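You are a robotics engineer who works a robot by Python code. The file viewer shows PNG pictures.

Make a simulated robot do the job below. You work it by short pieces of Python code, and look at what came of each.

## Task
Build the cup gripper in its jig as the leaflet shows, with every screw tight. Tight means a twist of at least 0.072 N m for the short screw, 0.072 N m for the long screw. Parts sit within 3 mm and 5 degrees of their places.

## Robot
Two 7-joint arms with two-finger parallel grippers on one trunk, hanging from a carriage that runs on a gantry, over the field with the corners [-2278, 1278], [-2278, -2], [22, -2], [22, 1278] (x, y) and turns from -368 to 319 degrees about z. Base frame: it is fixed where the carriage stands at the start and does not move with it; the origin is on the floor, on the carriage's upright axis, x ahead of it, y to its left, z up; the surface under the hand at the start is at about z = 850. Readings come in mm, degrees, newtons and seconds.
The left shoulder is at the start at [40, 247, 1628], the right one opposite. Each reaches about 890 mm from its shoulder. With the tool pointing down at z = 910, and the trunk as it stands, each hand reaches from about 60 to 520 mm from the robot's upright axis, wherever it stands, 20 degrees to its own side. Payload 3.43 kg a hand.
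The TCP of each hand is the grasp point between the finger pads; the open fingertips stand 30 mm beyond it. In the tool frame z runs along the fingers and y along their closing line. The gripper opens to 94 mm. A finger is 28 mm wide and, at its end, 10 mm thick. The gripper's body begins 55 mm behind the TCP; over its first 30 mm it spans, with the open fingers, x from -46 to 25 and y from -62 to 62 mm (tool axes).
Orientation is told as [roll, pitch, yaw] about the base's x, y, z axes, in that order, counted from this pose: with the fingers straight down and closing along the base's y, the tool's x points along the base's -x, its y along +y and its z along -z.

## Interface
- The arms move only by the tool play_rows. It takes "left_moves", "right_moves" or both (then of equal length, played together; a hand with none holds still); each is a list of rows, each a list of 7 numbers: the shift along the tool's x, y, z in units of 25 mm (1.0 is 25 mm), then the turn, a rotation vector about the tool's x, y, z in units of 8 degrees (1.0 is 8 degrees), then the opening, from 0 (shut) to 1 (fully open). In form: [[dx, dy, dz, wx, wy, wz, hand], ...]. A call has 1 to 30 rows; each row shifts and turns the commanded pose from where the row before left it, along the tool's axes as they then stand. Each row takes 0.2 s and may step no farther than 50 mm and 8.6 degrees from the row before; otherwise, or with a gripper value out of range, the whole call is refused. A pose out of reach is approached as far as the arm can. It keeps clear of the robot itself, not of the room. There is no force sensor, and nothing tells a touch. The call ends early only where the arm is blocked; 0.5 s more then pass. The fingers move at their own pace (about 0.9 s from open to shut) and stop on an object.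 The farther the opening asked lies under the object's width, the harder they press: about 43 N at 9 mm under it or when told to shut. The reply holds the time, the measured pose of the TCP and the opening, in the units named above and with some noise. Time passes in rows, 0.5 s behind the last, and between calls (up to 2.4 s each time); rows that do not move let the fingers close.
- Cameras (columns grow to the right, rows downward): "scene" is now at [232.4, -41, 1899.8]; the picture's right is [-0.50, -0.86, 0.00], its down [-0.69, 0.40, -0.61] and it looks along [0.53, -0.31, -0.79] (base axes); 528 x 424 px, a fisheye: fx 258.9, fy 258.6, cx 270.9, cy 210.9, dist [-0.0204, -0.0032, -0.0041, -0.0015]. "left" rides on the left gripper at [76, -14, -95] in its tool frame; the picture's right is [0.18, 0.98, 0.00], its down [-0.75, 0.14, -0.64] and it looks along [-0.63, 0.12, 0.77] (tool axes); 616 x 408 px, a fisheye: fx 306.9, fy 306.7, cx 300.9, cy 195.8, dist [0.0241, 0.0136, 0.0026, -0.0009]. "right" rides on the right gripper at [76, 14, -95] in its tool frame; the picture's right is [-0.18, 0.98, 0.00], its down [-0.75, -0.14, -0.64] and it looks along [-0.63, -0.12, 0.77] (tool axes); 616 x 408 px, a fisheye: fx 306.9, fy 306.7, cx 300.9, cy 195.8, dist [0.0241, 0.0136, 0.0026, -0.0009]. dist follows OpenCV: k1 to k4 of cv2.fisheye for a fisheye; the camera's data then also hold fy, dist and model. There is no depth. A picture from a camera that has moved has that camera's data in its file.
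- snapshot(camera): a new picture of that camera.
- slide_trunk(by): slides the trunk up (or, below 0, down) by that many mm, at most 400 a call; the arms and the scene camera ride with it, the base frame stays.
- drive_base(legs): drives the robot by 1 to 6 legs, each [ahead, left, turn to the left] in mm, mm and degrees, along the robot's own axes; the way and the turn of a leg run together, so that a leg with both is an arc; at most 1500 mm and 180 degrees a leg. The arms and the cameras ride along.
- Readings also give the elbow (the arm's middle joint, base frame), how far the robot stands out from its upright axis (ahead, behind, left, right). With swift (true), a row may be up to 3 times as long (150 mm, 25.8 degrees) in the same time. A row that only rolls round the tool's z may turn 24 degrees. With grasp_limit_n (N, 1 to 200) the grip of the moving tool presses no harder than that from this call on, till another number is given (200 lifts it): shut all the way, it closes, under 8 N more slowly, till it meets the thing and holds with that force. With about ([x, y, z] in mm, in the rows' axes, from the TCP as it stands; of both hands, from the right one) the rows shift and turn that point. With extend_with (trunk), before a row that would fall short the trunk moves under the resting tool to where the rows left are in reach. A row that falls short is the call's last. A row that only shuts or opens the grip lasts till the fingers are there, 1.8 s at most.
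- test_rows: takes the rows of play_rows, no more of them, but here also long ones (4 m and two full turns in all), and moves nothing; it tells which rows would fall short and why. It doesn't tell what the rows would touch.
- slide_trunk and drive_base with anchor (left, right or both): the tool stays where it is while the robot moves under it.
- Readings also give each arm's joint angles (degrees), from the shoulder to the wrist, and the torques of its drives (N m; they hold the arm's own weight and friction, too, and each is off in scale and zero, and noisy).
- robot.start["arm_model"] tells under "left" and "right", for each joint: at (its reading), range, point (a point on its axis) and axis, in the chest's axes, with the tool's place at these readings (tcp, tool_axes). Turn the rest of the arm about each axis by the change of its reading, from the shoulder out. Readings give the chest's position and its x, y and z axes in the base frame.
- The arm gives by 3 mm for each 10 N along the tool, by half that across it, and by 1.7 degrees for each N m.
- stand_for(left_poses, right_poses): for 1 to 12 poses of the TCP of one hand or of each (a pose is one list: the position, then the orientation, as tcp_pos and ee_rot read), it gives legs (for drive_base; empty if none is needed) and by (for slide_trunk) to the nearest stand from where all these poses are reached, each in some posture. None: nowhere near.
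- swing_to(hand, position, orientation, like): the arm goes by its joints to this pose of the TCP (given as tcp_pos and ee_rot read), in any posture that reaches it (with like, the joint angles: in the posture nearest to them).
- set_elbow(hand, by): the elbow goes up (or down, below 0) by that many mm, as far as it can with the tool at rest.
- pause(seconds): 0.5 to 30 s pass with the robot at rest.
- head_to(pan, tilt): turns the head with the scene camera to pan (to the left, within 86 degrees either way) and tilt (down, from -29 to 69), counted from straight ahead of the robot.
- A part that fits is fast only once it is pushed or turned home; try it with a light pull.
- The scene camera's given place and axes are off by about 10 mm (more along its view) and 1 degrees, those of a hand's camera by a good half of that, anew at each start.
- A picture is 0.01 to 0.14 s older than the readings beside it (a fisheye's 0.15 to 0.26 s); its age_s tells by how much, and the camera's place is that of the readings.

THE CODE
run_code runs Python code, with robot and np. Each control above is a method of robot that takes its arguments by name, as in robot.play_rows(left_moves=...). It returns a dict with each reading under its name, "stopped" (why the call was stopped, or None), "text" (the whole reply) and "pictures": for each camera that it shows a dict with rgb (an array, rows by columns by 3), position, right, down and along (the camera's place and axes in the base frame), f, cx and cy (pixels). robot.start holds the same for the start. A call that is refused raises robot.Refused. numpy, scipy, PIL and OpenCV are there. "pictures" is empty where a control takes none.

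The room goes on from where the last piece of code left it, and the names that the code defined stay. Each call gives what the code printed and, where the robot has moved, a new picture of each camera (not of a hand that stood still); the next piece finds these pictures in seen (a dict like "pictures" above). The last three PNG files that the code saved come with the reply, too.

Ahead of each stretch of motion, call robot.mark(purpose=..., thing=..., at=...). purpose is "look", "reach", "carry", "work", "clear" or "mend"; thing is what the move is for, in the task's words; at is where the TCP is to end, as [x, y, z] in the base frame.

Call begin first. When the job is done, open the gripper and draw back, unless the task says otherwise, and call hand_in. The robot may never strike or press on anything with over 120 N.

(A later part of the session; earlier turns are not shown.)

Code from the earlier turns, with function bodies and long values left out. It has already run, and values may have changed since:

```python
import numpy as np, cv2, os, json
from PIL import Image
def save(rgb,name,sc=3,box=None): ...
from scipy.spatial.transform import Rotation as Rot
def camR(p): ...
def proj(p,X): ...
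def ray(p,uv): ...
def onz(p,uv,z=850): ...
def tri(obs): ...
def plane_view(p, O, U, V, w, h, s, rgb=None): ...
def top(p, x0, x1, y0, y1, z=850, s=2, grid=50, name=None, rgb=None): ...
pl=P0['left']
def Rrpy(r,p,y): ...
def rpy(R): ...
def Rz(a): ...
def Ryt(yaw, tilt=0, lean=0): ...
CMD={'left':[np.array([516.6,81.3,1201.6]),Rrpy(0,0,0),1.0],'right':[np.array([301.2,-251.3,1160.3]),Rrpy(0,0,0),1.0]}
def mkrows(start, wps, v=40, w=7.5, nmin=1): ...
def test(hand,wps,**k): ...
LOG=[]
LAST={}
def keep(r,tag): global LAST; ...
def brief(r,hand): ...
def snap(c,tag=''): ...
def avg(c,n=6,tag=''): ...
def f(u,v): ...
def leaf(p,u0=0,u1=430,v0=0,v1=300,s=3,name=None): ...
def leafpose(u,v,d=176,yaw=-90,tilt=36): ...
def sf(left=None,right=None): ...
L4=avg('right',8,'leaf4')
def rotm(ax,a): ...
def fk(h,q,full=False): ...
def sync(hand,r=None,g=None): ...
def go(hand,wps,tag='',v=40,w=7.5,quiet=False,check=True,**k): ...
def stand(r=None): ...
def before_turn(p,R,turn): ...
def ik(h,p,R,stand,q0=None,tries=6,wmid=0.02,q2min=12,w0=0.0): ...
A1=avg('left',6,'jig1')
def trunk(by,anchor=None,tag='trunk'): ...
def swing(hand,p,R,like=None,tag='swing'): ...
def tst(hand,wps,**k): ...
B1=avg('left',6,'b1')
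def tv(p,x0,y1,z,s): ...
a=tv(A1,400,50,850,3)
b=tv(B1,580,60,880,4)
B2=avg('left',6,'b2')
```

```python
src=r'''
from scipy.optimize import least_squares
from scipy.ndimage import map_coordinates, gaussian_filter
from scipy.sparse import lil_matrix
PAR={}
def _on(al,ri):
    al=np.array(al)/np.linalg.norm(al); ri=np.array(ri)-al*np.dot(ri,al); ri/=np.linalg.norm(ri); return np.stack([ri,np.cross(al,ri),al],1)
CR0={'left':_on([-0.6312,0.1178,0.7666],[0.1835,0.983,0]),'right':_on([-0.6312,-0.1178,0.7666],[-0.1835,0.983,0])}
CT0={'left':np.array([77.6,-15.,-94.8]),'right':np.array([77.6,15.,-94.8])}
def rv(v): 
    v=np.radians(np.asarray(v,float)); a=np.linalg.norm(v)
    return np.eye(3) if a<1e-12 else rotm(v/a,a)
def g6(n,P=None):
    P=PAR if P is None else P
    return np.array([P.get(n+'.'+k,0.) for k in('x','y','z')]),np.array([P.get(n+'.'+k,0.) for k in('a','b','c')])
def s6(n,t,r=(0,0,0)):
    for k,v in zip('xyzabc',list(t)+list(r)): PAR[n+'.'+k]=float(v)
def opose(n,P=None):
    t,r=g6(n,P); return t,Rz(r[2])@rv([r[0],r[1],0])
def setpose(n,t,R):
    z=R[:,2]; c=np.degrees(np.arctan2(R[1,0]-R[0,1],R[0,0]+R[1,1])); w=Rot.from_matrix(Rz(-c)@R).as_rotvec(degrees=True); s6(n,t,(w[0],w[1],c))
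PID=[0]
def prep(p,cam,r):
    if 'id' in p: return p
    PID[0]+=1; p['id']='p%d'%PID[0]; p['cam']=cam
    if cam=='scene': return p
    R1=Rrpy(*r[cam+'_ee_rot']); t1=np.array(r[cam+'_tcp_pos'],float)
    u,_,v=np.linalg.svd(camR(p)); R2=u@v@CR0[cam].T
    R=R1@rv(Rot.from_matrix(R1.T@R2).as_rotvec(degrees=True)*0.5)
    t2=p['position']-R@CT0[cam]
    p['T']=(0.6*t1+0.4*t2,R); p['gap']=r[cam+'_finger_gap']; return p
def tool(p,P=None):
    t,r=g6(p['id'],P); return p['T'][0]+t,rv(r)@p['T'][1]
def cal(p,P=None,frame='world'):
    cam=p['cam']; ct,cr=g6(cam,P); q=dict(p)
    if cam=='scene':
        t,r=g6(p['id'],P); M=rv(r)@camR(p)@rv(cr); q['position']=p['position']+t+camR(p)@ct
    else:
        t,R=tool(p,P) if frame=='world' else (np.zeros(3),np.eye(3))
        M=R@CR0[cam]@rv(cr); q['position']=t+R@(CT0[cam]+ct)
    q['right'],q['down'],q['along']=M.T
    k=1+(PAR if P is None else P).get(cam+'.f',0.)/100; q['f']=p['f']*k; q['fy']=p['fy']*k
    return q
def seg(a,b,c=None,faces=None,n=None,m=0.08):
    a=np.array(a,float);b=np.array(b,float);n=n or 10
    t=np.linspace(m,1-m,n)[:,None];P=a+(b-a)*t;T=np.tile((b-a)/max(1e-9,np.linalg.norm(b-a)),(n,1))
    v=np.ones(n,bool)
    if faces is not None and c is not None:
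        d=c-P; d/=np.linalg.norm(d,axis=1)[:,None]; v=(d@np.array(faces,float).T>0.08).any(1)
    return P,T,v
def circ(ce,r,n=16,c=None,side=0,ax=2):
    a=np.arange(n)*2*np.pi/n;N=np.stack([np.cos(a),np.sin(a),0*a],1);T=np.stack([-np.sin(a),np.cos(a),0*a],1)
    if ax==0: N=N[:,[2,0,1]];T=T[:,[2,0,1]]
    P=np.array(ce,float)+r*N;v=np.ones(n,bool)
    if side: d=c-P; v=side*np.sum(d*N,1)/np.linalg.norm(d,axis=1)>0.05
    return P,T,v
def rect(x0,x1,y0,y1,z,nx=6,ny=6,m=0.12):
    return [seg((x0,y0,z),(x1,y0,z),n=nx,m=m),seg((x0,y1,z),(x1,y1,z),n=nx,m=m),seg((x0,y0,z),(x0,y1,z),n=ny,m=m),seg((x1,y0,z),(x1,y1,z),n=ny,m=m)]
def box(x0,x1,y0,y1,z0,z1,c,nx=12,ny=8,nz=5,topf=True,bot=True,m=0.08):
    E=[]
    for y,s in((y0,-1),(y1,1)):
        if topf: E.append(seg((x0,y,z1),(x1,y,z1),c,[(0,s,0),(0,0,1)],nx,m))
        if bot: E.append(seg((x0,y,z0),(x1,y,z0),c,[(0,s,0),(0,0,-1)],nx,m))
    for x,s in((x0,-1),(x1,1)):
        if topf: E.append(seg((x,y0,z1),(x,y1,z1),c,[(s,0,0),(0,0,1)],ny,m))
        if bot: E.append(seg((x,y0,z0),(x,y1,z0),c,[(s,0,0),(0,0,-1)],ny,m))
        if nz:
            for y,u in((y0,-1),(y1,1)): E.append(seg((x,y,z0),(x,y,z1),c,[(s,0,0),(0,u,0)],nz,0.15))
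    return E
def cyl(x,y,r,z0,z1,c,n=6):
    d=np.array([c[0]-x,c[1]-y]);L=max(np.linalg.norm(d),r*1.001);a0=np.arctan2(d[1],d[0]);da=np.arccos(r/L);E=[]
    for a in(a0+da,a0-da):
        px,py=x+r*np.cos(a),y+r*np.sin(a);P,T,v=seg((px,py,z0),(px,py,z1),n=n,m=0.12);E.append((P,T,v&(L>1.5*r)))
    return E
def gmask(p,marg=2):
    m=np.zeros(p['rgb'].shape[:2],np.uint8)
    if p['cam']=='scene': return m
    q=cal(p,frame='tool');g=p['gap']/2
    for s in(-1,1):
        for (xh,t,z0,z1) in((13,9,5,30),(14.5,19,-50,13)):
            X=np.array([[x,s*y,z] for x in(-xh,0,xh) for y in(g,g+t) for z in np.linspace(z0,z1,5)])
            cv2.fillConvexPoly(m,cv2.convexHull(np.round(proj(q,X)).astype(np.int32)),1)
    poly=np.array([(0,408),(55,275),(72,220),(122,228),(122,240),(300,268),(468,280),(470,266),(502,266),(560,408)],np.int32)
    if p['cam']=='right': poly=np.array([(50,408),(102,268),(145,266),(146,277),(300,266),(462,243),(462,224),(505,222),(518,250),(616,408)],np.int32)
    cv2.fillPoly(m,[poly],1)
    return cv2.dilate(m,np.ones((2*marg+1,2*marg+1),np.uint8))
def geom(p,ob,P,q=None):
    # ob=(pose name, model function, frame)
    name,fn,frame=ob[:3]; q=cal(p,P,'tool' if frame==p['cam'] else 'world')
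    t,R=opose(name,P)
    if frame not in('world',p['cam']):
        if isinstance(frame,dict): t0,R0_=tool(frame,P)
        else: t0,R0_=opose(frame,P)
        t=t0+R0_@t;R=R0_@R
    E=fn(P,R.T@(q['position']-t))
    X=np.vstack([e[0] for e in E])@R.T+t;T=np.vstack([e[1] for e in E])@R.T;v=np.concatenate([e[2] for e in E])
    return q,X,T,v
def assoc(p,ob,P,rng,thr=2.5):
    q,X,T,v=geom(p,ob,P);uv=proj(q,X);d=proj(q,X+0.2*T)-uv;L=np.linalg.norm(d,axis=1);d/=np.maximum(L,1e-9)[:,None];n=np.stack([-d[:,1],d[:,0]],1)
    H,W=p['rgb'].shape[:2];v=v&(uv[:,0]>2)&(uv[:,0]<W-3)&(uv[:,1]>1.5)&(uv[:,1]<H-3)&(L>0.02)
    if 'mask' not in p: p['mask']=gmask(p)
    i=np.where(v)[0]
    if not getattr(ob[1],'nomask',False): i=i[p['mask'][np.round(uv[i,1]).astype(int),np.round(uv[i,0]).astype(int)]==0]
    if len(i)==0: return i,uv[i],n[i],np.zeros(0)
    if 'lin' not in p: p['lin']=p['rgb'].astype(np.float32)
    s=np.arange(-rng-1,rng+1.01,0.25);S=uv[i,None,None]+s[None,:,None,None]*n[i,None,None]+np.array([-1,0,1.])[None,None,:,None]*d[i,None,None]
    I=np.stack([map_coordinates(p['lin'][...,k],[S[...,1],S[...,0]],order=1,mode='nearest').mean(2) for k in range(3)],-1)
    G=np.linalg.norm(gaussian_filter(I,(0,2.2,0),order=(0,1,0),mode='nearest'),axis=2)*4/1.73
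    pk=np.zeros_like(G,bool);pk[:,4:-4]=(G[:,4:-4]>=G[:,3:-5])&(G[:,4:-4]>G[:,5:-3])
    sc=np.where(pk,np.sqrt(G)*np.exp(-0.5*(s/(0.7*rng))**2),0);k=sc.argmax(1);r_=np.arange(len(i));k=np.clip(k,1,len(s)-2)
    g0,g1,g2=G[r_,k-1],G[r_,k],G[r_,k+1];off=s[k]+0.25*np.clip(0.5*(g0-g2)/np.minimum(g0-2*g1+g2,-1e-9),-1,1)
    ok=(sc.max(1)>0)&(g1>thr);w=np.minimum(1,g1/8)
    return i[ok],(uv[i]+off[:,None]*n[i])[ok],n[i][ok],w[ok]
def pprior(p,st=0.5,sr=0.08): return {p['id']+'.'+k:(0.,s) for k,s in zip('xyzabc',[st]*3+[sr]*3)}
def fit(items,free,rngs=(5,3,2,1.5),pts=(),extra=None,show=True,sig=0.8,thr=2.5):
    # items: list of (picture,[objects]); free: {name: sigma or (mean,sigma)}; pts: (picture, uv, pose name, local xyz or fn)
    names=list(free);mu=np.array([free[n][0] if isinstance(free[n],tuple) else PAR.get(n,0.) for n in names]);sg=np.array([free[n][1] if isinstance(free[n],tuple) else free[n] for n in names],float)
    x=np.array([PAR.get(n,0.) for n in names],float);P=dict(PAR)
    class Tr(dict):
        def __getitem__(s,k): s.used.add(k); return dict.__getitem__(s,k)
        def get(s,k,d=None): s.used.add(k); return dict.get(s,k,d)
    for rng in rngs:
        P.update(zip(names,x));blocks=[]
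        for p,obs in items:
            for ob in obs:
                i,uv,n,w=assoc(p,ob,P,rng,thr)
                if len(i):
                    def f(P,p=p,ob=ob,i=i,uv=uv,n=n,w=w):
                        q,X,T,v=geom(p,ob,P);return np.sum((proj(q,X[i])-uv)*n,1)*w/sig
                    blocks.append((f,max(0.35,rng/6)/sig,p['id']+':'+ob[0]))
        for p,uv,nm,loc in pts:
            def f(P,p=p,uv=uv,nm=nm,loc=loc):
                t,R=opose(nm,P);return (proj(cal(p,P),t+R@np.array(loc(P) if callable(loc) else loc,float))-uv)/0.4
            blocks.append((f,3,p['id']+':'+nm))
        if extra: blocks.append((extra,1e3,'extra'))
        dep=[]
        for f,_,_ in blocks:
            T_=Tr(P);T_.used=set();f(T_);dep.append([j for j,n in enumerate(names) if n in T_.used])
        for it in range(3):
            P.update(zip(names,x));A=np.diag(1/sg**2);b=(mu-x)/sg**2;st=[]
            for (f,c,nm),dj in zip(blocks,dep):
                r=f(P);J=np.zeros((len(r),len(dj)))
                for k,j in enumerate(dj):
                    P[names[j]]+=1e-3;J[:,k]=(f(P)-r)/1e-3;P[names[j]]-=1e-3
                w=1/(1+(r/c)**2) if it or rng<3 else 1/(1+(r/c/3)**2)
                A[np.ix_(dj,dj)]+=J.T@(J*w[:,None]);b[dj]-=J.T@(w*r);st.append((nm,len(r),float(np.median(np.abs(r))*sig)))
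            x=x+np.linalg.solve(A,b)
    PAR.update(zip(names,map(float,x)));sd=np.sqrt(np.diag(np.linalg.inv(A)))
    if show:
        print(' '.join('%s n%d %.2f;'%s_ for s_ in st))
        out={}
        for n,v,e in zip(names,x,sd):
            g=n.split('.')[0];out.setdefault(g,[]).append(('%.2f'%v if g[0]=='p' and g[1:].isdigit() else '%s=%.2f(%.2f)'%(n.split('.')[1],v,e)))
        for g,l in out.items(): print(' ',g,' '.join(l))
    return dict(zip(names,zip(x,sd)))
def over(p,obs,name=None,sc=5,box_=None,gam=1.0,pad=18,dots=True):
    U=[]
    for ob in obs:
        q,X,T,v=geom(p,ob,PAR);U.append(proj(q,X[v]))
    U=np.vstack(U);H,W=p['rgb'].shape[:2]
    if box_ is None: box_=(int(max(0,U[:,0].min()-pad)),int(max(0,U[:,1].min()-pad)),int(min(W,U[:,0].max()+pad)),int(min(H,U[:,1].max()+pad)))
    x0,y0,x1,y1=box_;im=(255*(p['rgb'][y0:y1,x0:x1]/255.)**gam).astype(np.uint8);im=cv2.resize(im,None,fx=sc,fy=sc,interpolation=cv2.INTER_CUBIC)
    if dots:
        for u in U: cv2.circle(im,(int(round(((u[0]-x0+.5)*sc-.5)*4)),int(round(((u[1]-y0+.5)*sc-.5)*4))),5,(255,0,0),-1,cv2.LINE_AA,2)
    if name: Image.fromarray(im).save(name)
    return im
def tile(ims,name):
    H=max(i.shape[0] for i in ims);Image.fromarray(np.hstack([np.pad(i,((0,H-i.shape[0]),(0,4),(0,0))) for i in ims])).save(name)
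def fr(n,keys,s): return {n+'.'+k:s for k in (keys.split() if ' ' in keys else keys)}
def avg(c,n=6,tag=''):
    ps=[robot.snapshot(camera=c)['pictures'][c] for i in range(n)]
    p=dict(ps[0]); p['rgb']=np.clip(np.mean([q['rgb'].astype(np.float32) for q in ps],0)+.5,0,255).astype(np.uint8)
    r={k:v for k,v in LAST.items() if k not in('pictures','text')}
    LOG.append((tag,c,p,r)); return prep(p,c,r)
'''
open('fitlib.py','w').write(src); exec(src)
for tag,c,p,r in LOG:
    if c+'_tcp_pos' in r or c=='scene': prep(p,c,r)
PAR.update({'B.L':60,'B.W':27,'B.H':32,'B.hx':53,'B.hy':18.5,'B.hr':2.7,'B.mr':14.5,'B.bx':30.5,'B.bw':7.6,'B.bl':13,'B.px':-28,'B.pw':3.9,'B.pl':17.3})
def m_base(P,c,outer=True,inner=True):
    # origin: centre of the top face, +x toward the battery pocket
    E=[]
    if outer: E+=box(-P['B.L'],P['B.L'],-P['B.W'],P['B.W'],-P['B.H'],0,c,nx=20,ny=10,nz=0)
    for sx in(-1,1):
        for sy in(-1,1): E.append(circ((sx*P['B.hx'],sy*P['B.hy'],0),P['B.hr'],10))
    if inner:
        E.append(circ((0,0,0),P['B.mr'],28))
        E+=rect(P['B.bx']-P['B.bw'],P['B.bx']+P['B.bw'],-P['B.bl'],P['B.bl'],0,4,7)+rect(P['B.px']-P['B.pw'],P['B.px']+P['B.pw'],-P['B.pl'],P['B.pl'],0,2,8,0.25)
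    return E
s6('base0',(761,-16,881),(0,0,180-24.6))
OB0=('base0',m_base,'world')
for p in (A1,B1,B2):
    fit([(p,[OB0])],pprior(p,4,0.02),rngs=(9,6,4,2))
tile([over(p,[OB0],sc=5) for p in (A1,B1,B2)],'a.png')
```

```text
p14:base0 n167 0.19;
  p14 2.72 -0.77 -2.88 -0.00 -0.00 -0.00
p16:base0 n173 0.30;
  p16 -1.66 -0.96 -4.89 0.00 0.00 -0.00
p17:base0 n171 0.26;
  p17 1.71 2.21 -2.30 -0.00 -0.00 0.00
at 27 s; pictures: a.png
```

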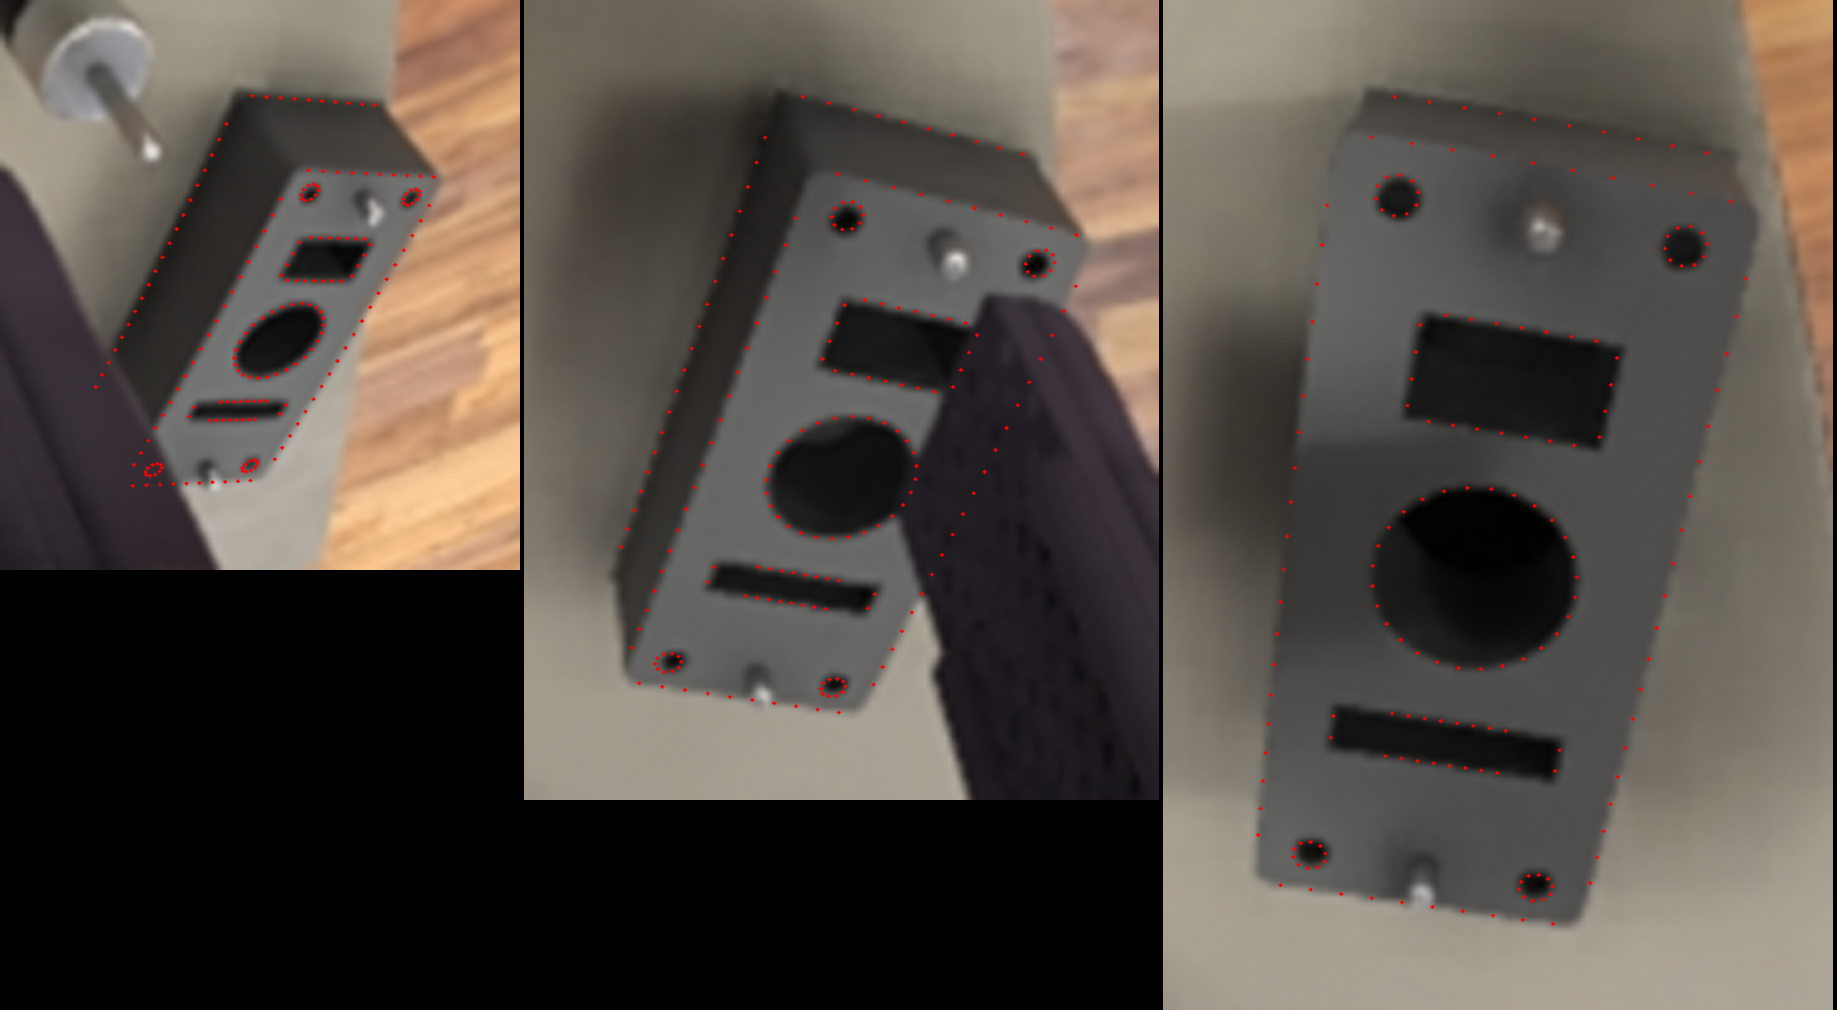

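```python
PAR.update({'J.L':80,'J.W':50,'J.T':8,'J.oL':66.6,'J.oW':33.6,'J.iL':60.6,'J.iW':27.6,'J.e':36,'J.H':9})
def m_jig(P,c,plate=True,inner=True):
    E=[]
    if plate:
        L,W=P['J.L'],P['J.W'];T=P['J.T']
        for s in(-1,1):
            # silhouette only: the lower edge where the side is seen, else the upper
            z=-T if s*c[1]>W else 0; E.append(seg((-L,s*W,z),(L,s*W,z),n=24))
            z=-T if s*c[0]>L else 0
            for u in(-1,1): E.append(seg((s*L,u*16,z),(s*L,u*W,z),n=6))
    H=P['J.H']
    for s in(-1,1):
        E.append(seg((s*P['J.oL'],-P['J.oW'],H),(s*P['J.oL'],P['J.oW'],H),n=12))
        if inner: E.append(seg((s*P['J.iL'],-P['J.iW'],H),(s*P['J.iL'],P['J.iW'],H),n=10))
        for u in(-1,1):
            E.append(seg((s*P['J.e'],u*P['J.oW'],H),(s*P['J.oL'],u*P['J.oW'],H),n=7))
            if inner: E.append(seg((s*P['J.e'],u*P['J.iW'],H),(s*P['J.iL'],u*P['J.iW'],H),n=6))
            E.append(seg((s*P['J.e'],u*P['J.iW'],H),(s*P['J.e'],u*P['J.oW'],H),n=2,m=0.35))
    return E
s6('jig',(504,-102,857),(0,0,0)); OJ=('jig',m_jig,'world')
PAR.update({'T.L':12,'T.W':6.5,'T.H':42,'M.r':13,'M.H':42,'M.sH':29,'M.sr':2.5})
def m_bat(P,c): return box(-P['T.W'],P['T.W'],-P['T.L'],P['T.L'],-P['T.H'],0,c,nx=4,ny=6,nz=6,m=0.2)
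def m_mot(P,c,bot=True):
    E=[circ((0,0,0),P['M.r'],24)]+cyl(0,0,P['M.r'],-P['M.H'],0,c,8)+cyl(0,0,P['M.sr'],3,P['M.sH']-3,c,6)
    if bot: E.append(circ((0,0,-P['M.H']),P['M.r'],24,c,1))
    return E
b=tv(B1,580,60,880,4)
print([onz(*b(u,v),891).round(1) for u,v in((372,779),(352,823),(450,870),(471,818))])
s6('mot0',(635,-74,891)); s6('bat0',(676,-140,891),(0,0,65))
OM0=('mot0',m_mot,'world');OT0=('bat0',m_bat,'world')
for p in (A1,B1,B2): s6(p['id'],(0,0,0))
fit([(p,[OB0]) for p in(A1,B1,B2)],{**fr('base0','xyzc',5),**fr('left','abc',0.7),**fr('left','xyz',4),**pprior(A1,3),**pprior(B1,3),**pprior(B2,3)},rngs=(9,6,4,2),show=False)
fit([(p,[OB0]) for p in(A1,B1,B2)],{**fr('base0','xyzc',5),**{'left.'+k:(0,.7) for k in'abc'},**{'left.'+k:(0,4) for k in'xyz'},**pprior(A1),**pprior(B1),**pprior(B2),**fr('B','L W H hx hy hr mr bx bw bl px pw pl',2)},rngs=(2,1.5))
tile([over(A1,[OJ,OM0],sc=4),over(B1,[OT0,OM0],sc=5),over(B2,[OT0],sc=5)],'a.png')
```

```text
[array([ 668.5, -130.5,  891. ]), array([ 663.8, -141. ,  891. ]), array([ 687.1, -152.2,  891. ]), array([ 692.1, -139.8,  891. ])]
p14:base0 n168 0.15; p16:base0 n173 0.14; p17:base0 n172 0.15;
  base0 x=756.59(3.06) y=-11.67(3.06) z=885.83(3.19) c=155.09(0.22)
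  left a=0.28(0.20) b=-0.02(0.18) c=0.52(0.19) x=2.94(2.96) y=3.73(2.94) z=1.13(3.15)
  p14 0.52 0.24 0.44 0.05 -0.08 -0.01
  p16 -1.61 -0.82 -0.89 -0.07 0.14 -0.04
  p17 1.14 0.53 0.44 0.01 -0.07 0.04
  B L=59.16(0.32) W=26.69(0.15) H=33.64(0.42) hx=51.34(0.30) hy=17.87(0.14) hr=2.46(0.09) mr=14.08(0.12) bx=29.55(0.23) bw=7.30(0.13) bl=13.22(0.19) px=-27.69(0.21) pw=3.76(0.15) pl=17.14(0.26)
at 27 s; pictures: a.png
```

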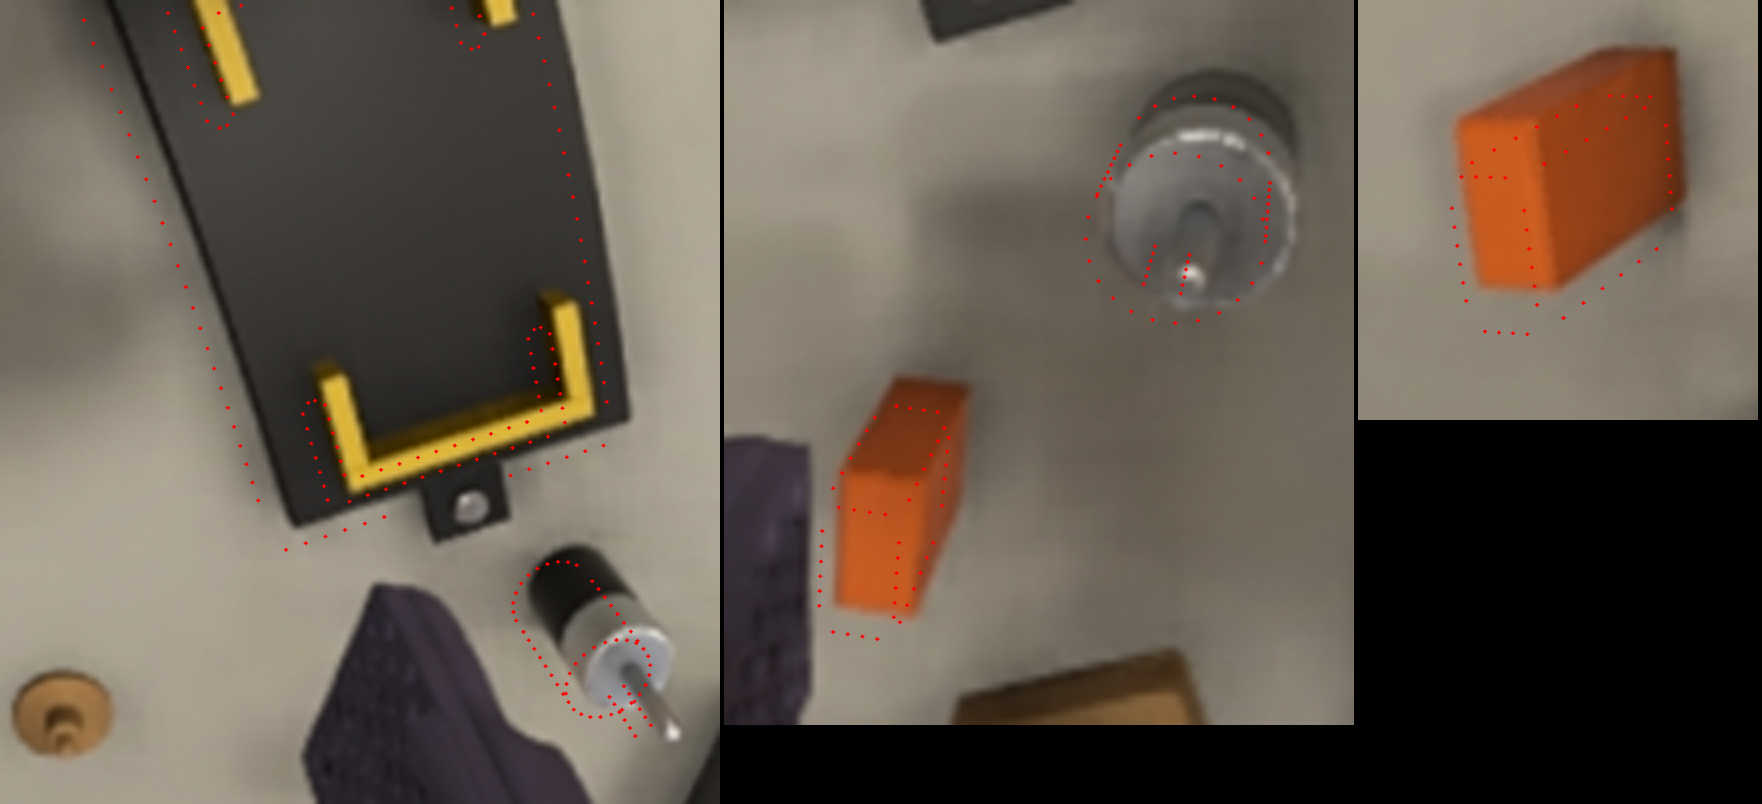

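```python
def zoom(p,box_,sc=8,gam=0.6,step=10):
    x0,y0,x1,y1=box_;im=(255*(p['rgb'][y0:y1,x0:x1]/255.)**gam).astype(np.uint8);im=cv2.resize(im,None,fx=sc,fy=sc,interpolation=cv2.INTER_CUBIC)
    for x in range(int(np.ceil(x0/step))*step,x1,step):
        u=int((x-x0+.5)*sc);cv2.line(im,(u,0),(u,6),(255,255,0),1);cv2.putText(im,str(x),(u-12,18),0,0.4,(255,255,0),1)
    for y in range(int(np.ceil(y0/step))*step,y1,step):
        v=int((y-y0+.5)*sc);cv2.line(im,(0,v),(6,v),(255,255,0),1);cv2.putText(im,str(y),(8,v+4),0,0.4,(255,255,0),1)
    return im
tile([zoom(B2,(135,100,215,215),7),zoom(B2,(375,135,460,250),7)],'a.png')
tile([zoom(L4,(150,140,230,250),7),zoom(L4,(385,110,465,220),7)],'b.png')
```

```text
at 27 s; pictures: a.png, b.png
```

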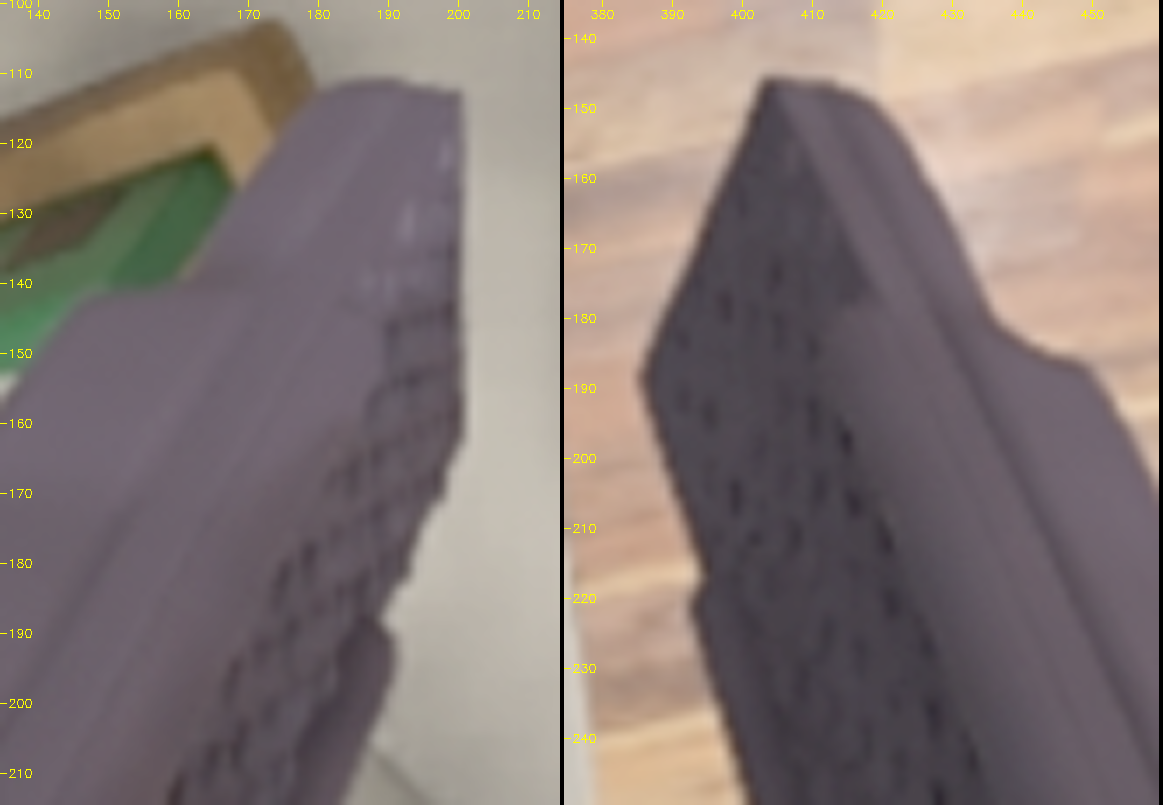

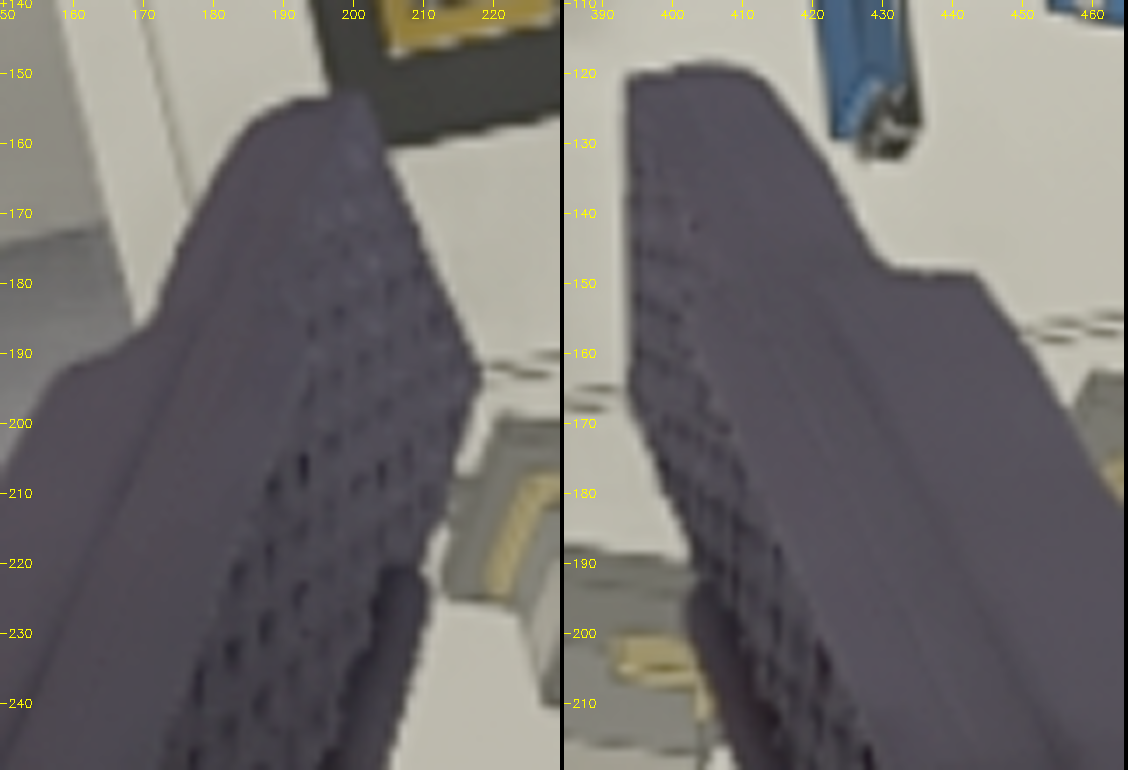

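```python
TIP={'left':{(1,-1):(200.7,112.4),(-1,-1):(200.9,162.5),(1,1):(403.0,145.3),(-1,1):(385.2,188.5)},'right':{(1,-1):(201.3,151.8),(-1,-1):(218.6,193.5),(1,1):(393.3,120.2),(-1,1):(393.7,166.3)}}
PAR['F.w']=13.5;PAR['F.y']=47.
def tipres(cam,p,s_=1.0):
    def f(P):
        q=cal(p,P,'tool');return np.concatenate([(proj(q,[sx*P['F.w'],sy*P['F.y'],30])-uv)/s_ for (sx,sy),uv in TIP[cam].items()])
    return f
def hprior(c): return {**{c+'.'+k:(0,.7) for k in'abc'},**{c+'.'+k:(0,5) for k in'xyz'}}
fit([],{**hprior('left'),**hprior('right'),'F.w':2},rngs=(1,),extra=lambda P:np.r_[tipres('left',B2,.5)(P),tipres('right',L4,.5)(P)])
print(tipres('left',B2)(PAR).round(1),tipres('right',L4)(PAR).round(1))
Lp=[A1,B1,B2]
PP={k:v for p in Lp for k,v in pprior(p,0.7).items()}
fit([(p,[OB0]) for p in Lp],{**fr('base0','xyzc',5),**hprior('left'),**PP,**fr('B','L W H hx hy hr mr bx bw bl px pw pl',2)},rngs=(8,5,3,2,1.5),extra=tipres('left',B2,.7))
print(tipres('left',B2)(PAR).round(1))
```

```text
extra n16 0.30;
  left a=0.10(0.57) b=-0.03(0.54) c=0.33(0.18) x=-3.58(1.24) y=1.43(1.50) z=3.12(0.84)
  right a=0.27(0.57) b=0.41(0.54) c=0.17(0.18) x=2.45(1.30) y=-0.31(1.57) z=-2.07(0.91)
  F w=13.38(0.12)
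[ 0.1  0.3 -0.  -0.3  0.3 -0.2 -0.3  0.1] [-0.2  0.3  0.2 -0.4 -0.1 -0.2  0.1  0.3]
p14:base0 n164 0.30; p16:base0 n143 0.24; p17:base0 n132 0.21; extra n8 0.21;
  base0 x=759.87(1.10) y=-15.55(0.71) z=885.73(1.28) c=155.47(0.22)
  left a=0.22(0.26) b=0.32(0.20) c=0.40(0.16) x=-3.95(0.66) y=0.51(0.56) z=2.96(0.58)
  p14 0.55 0.47 0.82 0.04 -0.06 -0.00
  p16 -1.50 -1.05 -1.25 -0.05 0.09 -0.03
  p17 0.89 0.65 0.44 0.01 -0.03 0.03
  B L=59.69(0.40) W=26.52(0.17) H=33.40(0.49) hx=53.78(0.44) hy=23.09(0.23) hr=3.68(0.17) mr=14.06(0.19) bx=28.18(0.33) bw=7.24(0.14) bl=13.17(0.20) px=-19.83(0.27) pw=5.05(0.19) pl=16.80(1.84)
[ 0.2  0.2 -0.1 -0.1  0.2 -0.2 -0.5  0.1]
at 27 s; pictures: none, as the robot has not moved
```

```python
PAR.update({'B.L':59.2,'B.W':26.7,'B.H':33.6,'B.hx':51.4,'B.hy':17.9,'B.hr':2.46,'B.mr':14.1,'B.bx':29.55,'B.bw':7.3,'B.bl':13.2,'B.px':-27.7,'B.pw':3.76,'B.pl':17.1})
def search(p,ob,keys='xy',span=8,step=1.0,extra=None):
    # coarse search of a pose on the edge strength
    best=None;P=dict(PAR);n=ob[0];import itertools
    gr=np.arange(-span,span+1e-6,step)
    I=gaussian_filter(p['rgb'].astype(np.float32),(1,1,0));gx=np.gradient(I,axis=1);gy=np.gradient(I,axis=0)
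    if 'mask' not in p: p['mask']=gmask(p)
    H,W=I.shape[:2]
    for d in itertools.product(*([gr]*len(keys)+([extra[1]] if extra else []))):
        for k,v in zip(keys+(extra[0] if extra else ''),d): P[n+'.'+k]=PAR[n+'.'+k]+v
        q,X,T,v=geom(p,ob,P);uv=proj(q,X[v]);t=proj(q,X[v]+.2*T[v])-uv;t/=np.maximum(1e-9,np.linalg.norm(t,axis=1))[:,None]
        u=np.clip(np.round(uv[:,0]).astype(int),0,W-1);w=np.clip(np.round(uv[:,1]).astype(int),0,H-1)
        g=np.linalg.norm(-gx[w,u]*t[:,1:2]+gy[w,u]*t[:,0:1],axis=1)*(p['mask'][w,u]==0);sc=np.sqrt(g).sum()
        if best is None or sc>best[0]: best=(sc,d)
    for k,v in zip(keys+(extra[0] if extra else ''),best[1]): PAR[n+'.'+k]+=v
    return best
print(search(B2,OB0,span=5))
fit([(p,[OB0]) for p in Lp],{**fr('base0','xyzc',5),**PP},rngs=(3,2),show=False)
zt=PAR['base0.z']-PAR['B.H']
PAR['mot0.z']=zt+42;PAR['bat0.z']=zt+42;PAR['jig.z']=zt+8
print(search(A1,OM0,span=10),search(B1,OT0,span=10),search(A1,OJ,span=10))
for it,fre in (([(A1,[OM0]),(B1,[OM0])],fr('mot0','xyz',5)),([(B1,[OT0]),(B2,[OT0])],fr('bat0','xyzc',5)),([(A1,[OJ]),(pl,[OJ])],fr('jig','xyzc',5))):
    fit(it,fre,rngs=(4,3,2),show=False)
IT=[(A1,[OB0,OJ,OM0]),(B1,[OB0,OM0,OT0]),(B2,[OB0,OT0]),(pl,[OJ,OT0])]
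PP.update(pprior(pl,0.7))
PAR['tab.z']=zt
def ex(P): return np.r_[tipres('left',B2,.7)(P),np.array([P['base0.z']-P['B.H'],P['mot0.z']-P['M.H'],P['bat0.z']-P['T.H'],P['jig.z']-P['J.T']])/0.1-P['tab.z']/0.1]
FREE={**fr('base0','xyzc',5),**fr('mot0','xyz',5),**fr('bat0','xyzc',5),**fr('jig','xyzc',5),'tab.z':5,**hprior('left'),**PP,**fr('B','L W H hx hy hr mr bx bw bl px pw pl',1),**fr('J','L W T oL oW iL iW e H',1.5),**fr('T','L W H',2),**fr('M','r H sr',2)}
fit(IT,FREE,rngs=(2.5,2,1.5),extra=ex)
tile([over(A1,[OJ,OM0],sc=4),over(B1,[OT0,OM0],sc=5),over(B2,[OB0],sc=4)],'a.png')
```

```text
(np.float64(798.2453932455775), (np.float64(1.0), np.float64(0.0)))
(np.float64(305.8820336357279), (np.float64(-1.0), np.float64(-1.0))) (np.float64(177.33423776021394), (np.float64(0.0), np.float64(2.0))) (np.float64(923.968399760141), (np.float64(0.0), np.float64(0.0)))
p14:base0 n168 0.12; p14:jig n121 0.07; p14:mot0 n63 0.24; p16:base0 n173 0.12; p16:mot0 n55 0.46; p16:bat0 n42 0.24; p17:base0 n172 0.15; p17:bat0 n47 0.15; p3:jig n92 0.09; p3:bat0 n32 0.15; extra n12 0.14;
  base0 x=762.59(0.88) y=-17.17(0.60) z=882.57(0.93) c=155.17(0.16)
  mot0 x=635.89(0.63) y=-74.93(0.50) z=891.79(0.96)
  bat0 x=675.82(0.69) y=-139.88(0.69) z=889.27(0.96) c=65.35(0.79)
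  jig x=503.47(0.63) y=-102.25(0.57) z=856.26(1.13) c=0.09(0.17)
  tab z=848.63(0.97)
  left a=0.12(0.13) b=-0.24(0.12) c=0.28(0.11) x=-3.42(0.42) y=2.00(0.36) z=2.97(0.47)
  p14 1.17 0.56 0.61 0.04 -0.08 0.00
  p16 -2.55 -1.21 -1.06 -0.02 0.11 -0.10
  p17 1.11 0.66 0.28 -0.02 -0.02 0.07
  p3 0.26 0.10 0.27 -0.01 -0.02 0.03
  B L=59.63(0.27) W=26.86(0.14) H=33.92(0.33) hx=51.81(0.25) hy=17.98(0.14) hr=2.48(0.09) mr=14.19(0.11) bx=29.84(0.20) bw=7.36(0.13) bl=13.30(0.18) px=-27.91(0.20) pw=3.79(0.15) pl=17.26(0.25)
  J L=79.88(0.48) W=50.18(0.23) T=7.63(0.91) oL=67.24(0.39) oW=33.93(0.20) iL=60.83(0.38) iW=27.61(0.20) e=35.17(0.28) H=12.67(0.60)
  T L=12.79(0.15) W=6.95(0.14) H=40.65(0.50)
  M r=13.47(0.14) H=43.16(0.64) sr=2.97(0.22)
at 27 s; pictures: a.png
```

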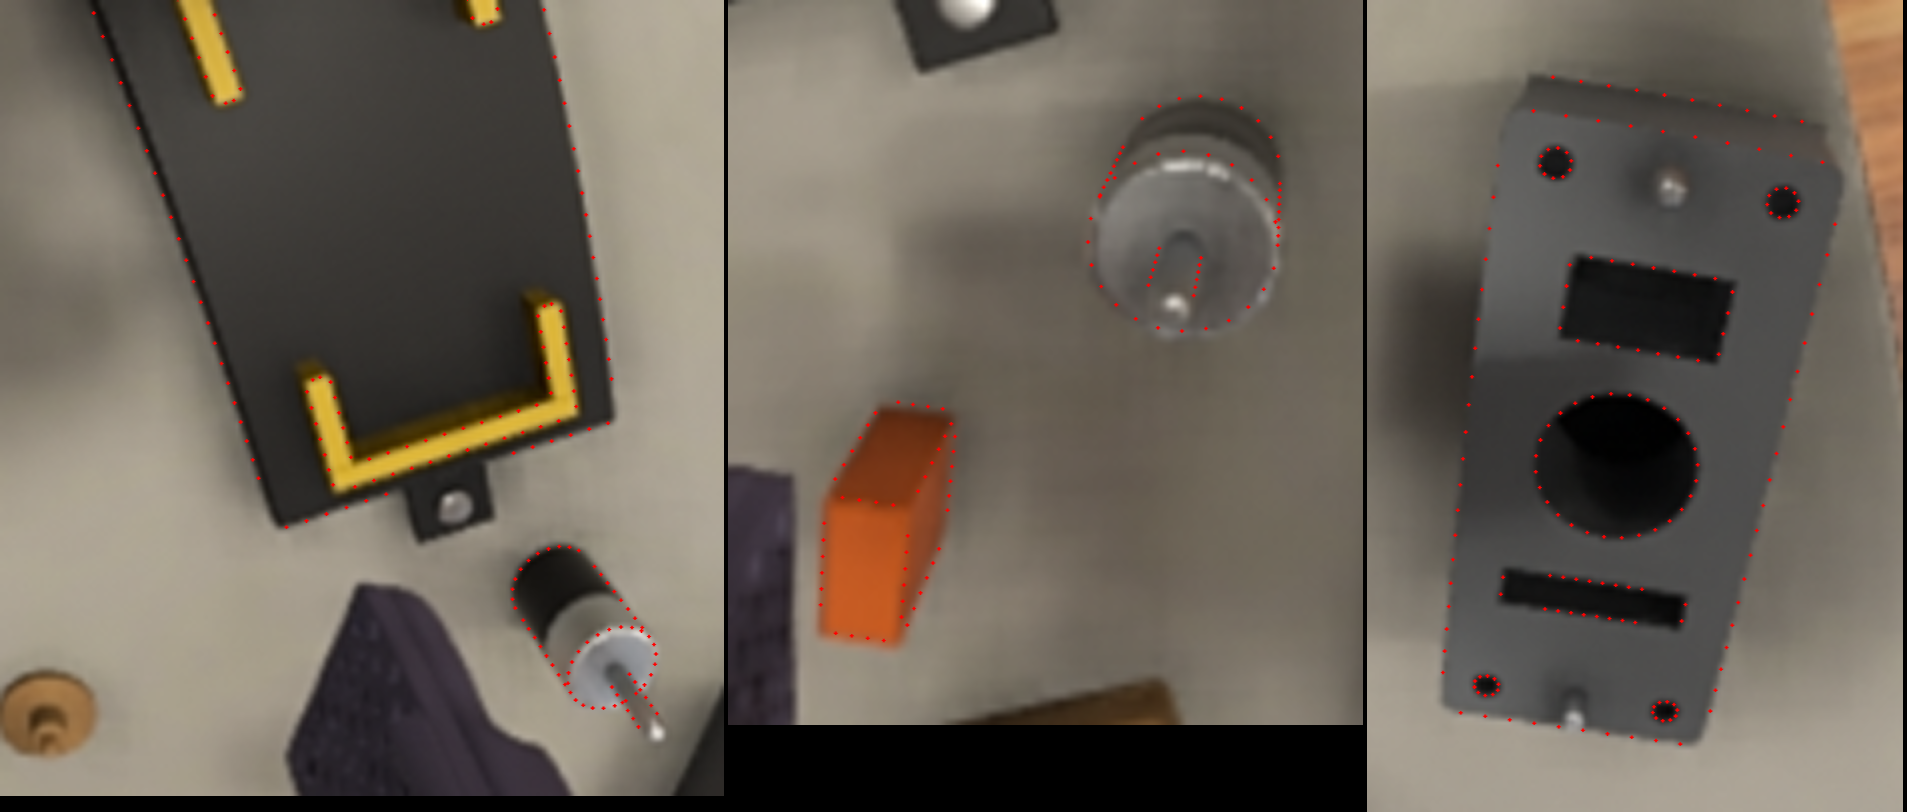

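```python
B2b=avg('left',6,'b2b'); print(B2['position'],B2b['position'],B2['age_s'],B2b['age_s'],B1['age_s'],B1['position'],B1['T'][0])
B2b['T']=B2['T']; s6(B2b['id'],*g6(B2['id']))
fit([(B2b,[OB0,OT0])],pprior(B2b,5,0.5),rngs=(3,2,1.5)); fit([(B2,[OB0,OT0])],pprior(B2,5,0.5),rngs=(3,2,1.5));
for tag,c,p,r in LOG[-4:]:
    a,b=fk('left',r['left_joint angles']);A=np.array(r['chest axes']).T; print(tag,r['left_tcp_pos'],(A@a+r['chest position']).round(1),(p['position']-p['T'][1]@CT0['left']).round(1) if c=='left' else '')
```

```text
[ 665.8   15.8 1078. ] [ 665.8   15.8 1078. ] 0.216 0.216 0.236 [ 578.7  -45.7 1111. ] [ 656.35906698  -61.91501748 1016.72207563]
p18:base0 n172 0.14; p18:bat0 n47 0.15;
  p18 1.10 0.90 0.13 -0.14 -0.04 0.08
p17:base0 n172 0.14; p17:bat0 n47 0.15;
  p17 1.11 0.90 0.13 -0.14 -0.04 0.07
jig1 [478.5, -204.1, 1051.1] [ 480.1 -203.9 1051.1] 
b1 [656.5, -61.8, 1017.0] [ 656.3  -62.6 1016.2] [ 656.1  -62.1 1016.3]
b2 [742.1, -3.2, 984.0] [743.3  -3.2 984.3] [742.8  -3.  983.3]
b2b [742.1, -3.2, 984.0] [743.3  -3.2 984.3] [742.8  -3.  983.3]
at 27 s; pictures: none, as the robot has not moved
```

```python
def mkrows(start,wps,v=42,w=8.2,nmin=1,settle=1,ease=True):
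    p,R,g=start; rows=[]
    for j,wp in enumerate(wps):
        q=p if wp[0] is None else np.array(wp[0],float); Q=R if wp[1] is None else wp[1]; h=g if wp[2] is None else wp[2]
        vv=wp[3] if len(wp)>3 else v
        r_=Rot.from_matrix(R.T@Q).as_rotvec(degrees=True); ww=w
        if np.hypot(r_[0],r_[1])<1e-6 and np.linalg.norm(q-p)<1e-6: ww=23
        need=max(np.linalg.norm(q-p)/vv,np.linalg.norm(r_)/ww)
        pre=[0.55] if ease and j==0 and need>1.2 else []; post=[0.6,0.25] if ease and j==len(wps)-1 and need>0.6 and (vv>8 or np.linalg.norm(r_)>10) else []
        n=max(0 if (pre or post) else nmin,int(np.ceil(need-sum(pre)-sum(post)-1e-9)))
        wt=np.array(pre+[1.]*n+post);wt/=wt.sum()
        for f in wt:
            rows.append([*(R.T@((q-p)*f)/25),*(r_*f/8),float(h)]); R=R@rv(r_*f)
        p,R,g=q,Q,h
    rows+=[[0,0,0,0,0,0,float(g)]]*settle
    return [[float(x) for x in r] for r in rows],[p,R,g]
def go(hand,wps,tag='',quiet=False,check=True,mk={},**k):
    rows,e=mkrows(CMD[hand],wps,**mk)
    if check and 'extend_with' not in k:
        tr=rows if len(rows)<=30 else mkrows(CMD[hand],wps,v=100,w=16,settle=0,ease=False)[0][:30]
        t=robot.test_rows(**{hand+'_moves':tr})['text']
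        if 'every row is in reach' not in t: raise RuntimeError(t)
    nch=int(np.ceil(len(rows)/30));sz=int(np.ceil(len(rows)/nch))
    for i in range(0,len(rows),sz):
        r=robot.play_rows(**{hand+'_moves':rows[i:i+sz]},**k); keep(r,tag)
        odd=[x for x in r if x not in KEYS]
        if r['stopped'] or odd:
            print('NOTE',r['stopped'],{x:r[x] for x in odd})
            if r['stopped'] or any('short' in x for x in odd): sync(hand,g=e[2]); brief(r,hand); raise RuntimeError('move ended early')
    CMD[hand]=e
    if not quiet: brief(r,hand)
    return r
KEYS=set(LAST.keys())|{"right joints allow a turn about the tool's z of","left joints allow a turn about the tool's z of"}
def brief(r,hand):
    d=np.array(r[hand+'_tcp_pos'])-CMD[hand][0];e=Rot.from_matrix(Rrpy(*r[hand+'_ee_rot'])@CMD[hand][1].T).as_rotvec(degrees=True)
    print(hand,'t',r['time_s'],'pos',r[hand+'_tcp_pos'],'rot',r[hand+'_ee_rot'],'gap',r[hand+'_finger_gap'],'| off',d.round(1),e.round(1),'q',np.round(r[hand+'_joint angles']).astype(int).tolist(),'chest',r['chest position'][2])
robot.mark(purpose='reach',thing='base',at=[762.6,-17.2,892])
go('left',[((762.6,-17.2,985),Ryt(-24.8),0.86)],mk=dict(settle=0))
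r=trunk(-65); brief(r,'left')
B3=avg('left',6,'b3')
fit([(B3,[OB0])],pprior(B3,3,0.15),rngs=(8,5,3,2,1.5)); print(tool(B3)[0],rpy(tool(B3)[1]))
```

```text
left t 27.9 pos [764.0, -16.6, 984.7] rot [0.3, 0.0, -24.6] gap 80.8 | off [ 1.4  0.6 -0.3] [ 0.3 -0.1  0.2] q [39, 11, 12, 44, -1, -84, -4] chest 1477.9
left t 29.3 pos [763.4, -16.6, 920.0] rot [0.3, 0.0, -24.6] gap 80.8 | off [0. 0. 0.] [0. 0. 0.] q [39, 11, 12, 43, -4, -84, -2] chest 1415.9
p19:base0 n173 0.20;
  p19 -0.98 1.18 -1.82 -0.04 -0.09 0.01
[763.12482746 -15.48250233 918.3998726 ] [  0.32133748  -0.13249543 -24.61858232]
at 29 s; pictures: scene, right, left
```

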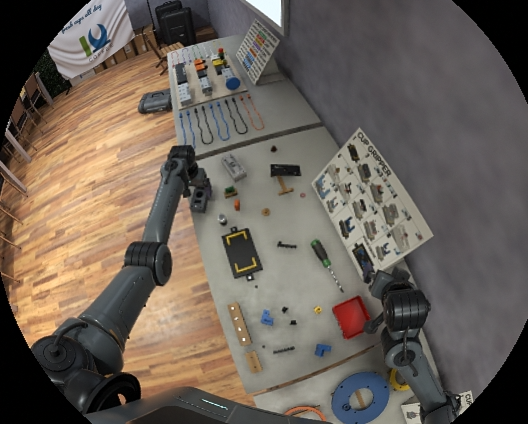

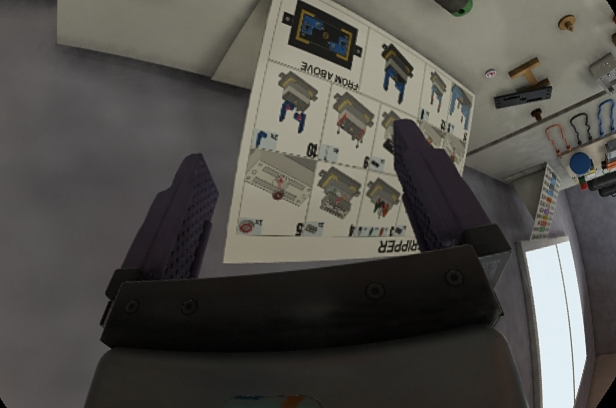

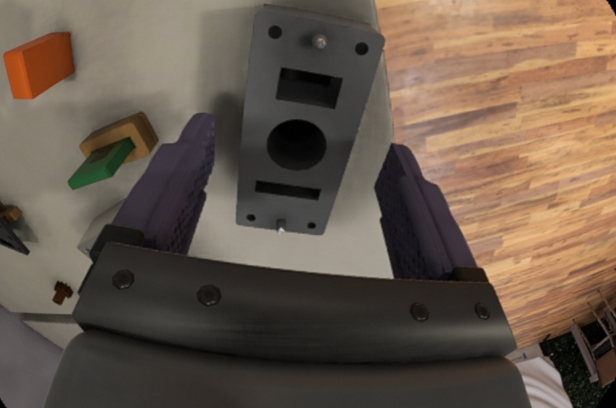

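```python
IT.append((B3,[OB0,OT0])); FREE.update(pprior(B1,3,0.15)); FREE.update(pprior(B2,2,0.12)); FREE.update(pprior(B3,0.7))
fit(IT,FREE,rngs=(2,1.5),extra=ex)
def corr(hand,p,target,R=None):
    # command that brings the tool, as seen in picture p, to target
    t,Rt=tool(p); return np.array(target,float)+(p.get('cmd',CMD[hand])[0]-t)
t,Rb=opose('base0'); tg=t+[0,0,9.5]
c=corr('left',B3,tg); print(tg,c)
go('left',[(c,Ryt(PAR['base0.c']-180),0.7,20),(None,None,0.0)],'grip',mk=dict(settle=1))
B4=avg('left',6,'b4'); print(LAST['left_joint torques'])
```

```text
p14:base0 n167 0.12; p14:jig n120 0.07; p14:mot0 n62 0.17; p16:base0 n172 0.16; p16:mot0 n57 0.32; p16:bat0 n42 0.26; p17:base0 n172 0.12; p17:bat0 n47 0.12; p3:jig n92 0.08; p3:bat0 n32 0.10; p19:base0 n173 0.15; p19:bat0 n46 0.22; extra n12 0.15;
  base0 x=763.68(0.81) y=-18.41(0.60) z=882.42(0.85) c=155.00(0.15)
  mot0 x=636.40(0.64) y=-75.83(0.52) z=892.12(0.91)
  bat0 x=676.08(0.66) y=-141.55(0.67) z=889.08(0.83) c=65.46(0.68)
  jig x=503.53(0.63) y=-102.98(0.57) z=855.71(1.11) c=-0.06(0.17)
  tab z=848.55(0.88)
  left a=-0.13(0.11) b=-0.41(0.11) c=0.36(0.11) x=-2.84(0.38) y=2.32(0.33) z=3.28(0.46)
  p14 0.63 0.39 0.60 0.04 -0.06 0.01
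  p16 -3.45 -1.99 -0.53 0.08 0.02 -0.27
  p17 1.39 -0.08 1.19 -0.03 0.00 0.10
  p3 -0.14 -0.27 0.20 -0.03 0.01 -0.00
  B L=60.10(0.27) W=27.04(0.12) H=33.86(0.32) hx=52.25(0.23) hy=18.09(0.11) hr=2.57(0.06) mr=14.40(0.09) bx=30.11(0.16) bw=7.44(0.08) bl=13.46(0.13) px=-28.12(0.16) pw=3.88(0.11) pl=17.41(0.18)
  J L=80.34(0.47) W=50.24(0.23) T=7.17(0.89) oL=67.26(0.38) oW=33.90(0.19) iL=60.83(0.38) iW=27.58(0.19) e=35.12(0.28) H=13.49(0.59)
  T L=12.87(0.10) W=7.07(0.12) H=40.55(0.33)
  M r=13.77(0.13) H=43.57(0.60) sr=3.03(0.21)
  p19 -0.51 0.09 -0.91 -0.02 0.02 0.01
[763.68308258 -18.40853248 891.9192944 ] [763.482202   -18.44304274 892.610423  ]
left t 30.9 pos [763.6, -18.5, 891.9] rot [-0.2, 0.0, -25.1] gap 53.5 | off [ 0.1 -0.1 -0.7] [-0.2  0.1 -0.1] q [42, 12, 12, 35, -4, -78, -3] chest 1412.5
[22.15, 4.5, -1.53, 8.39, 0.19, -0.15, -0.03]
at 31 s; pictures: scene, left
```

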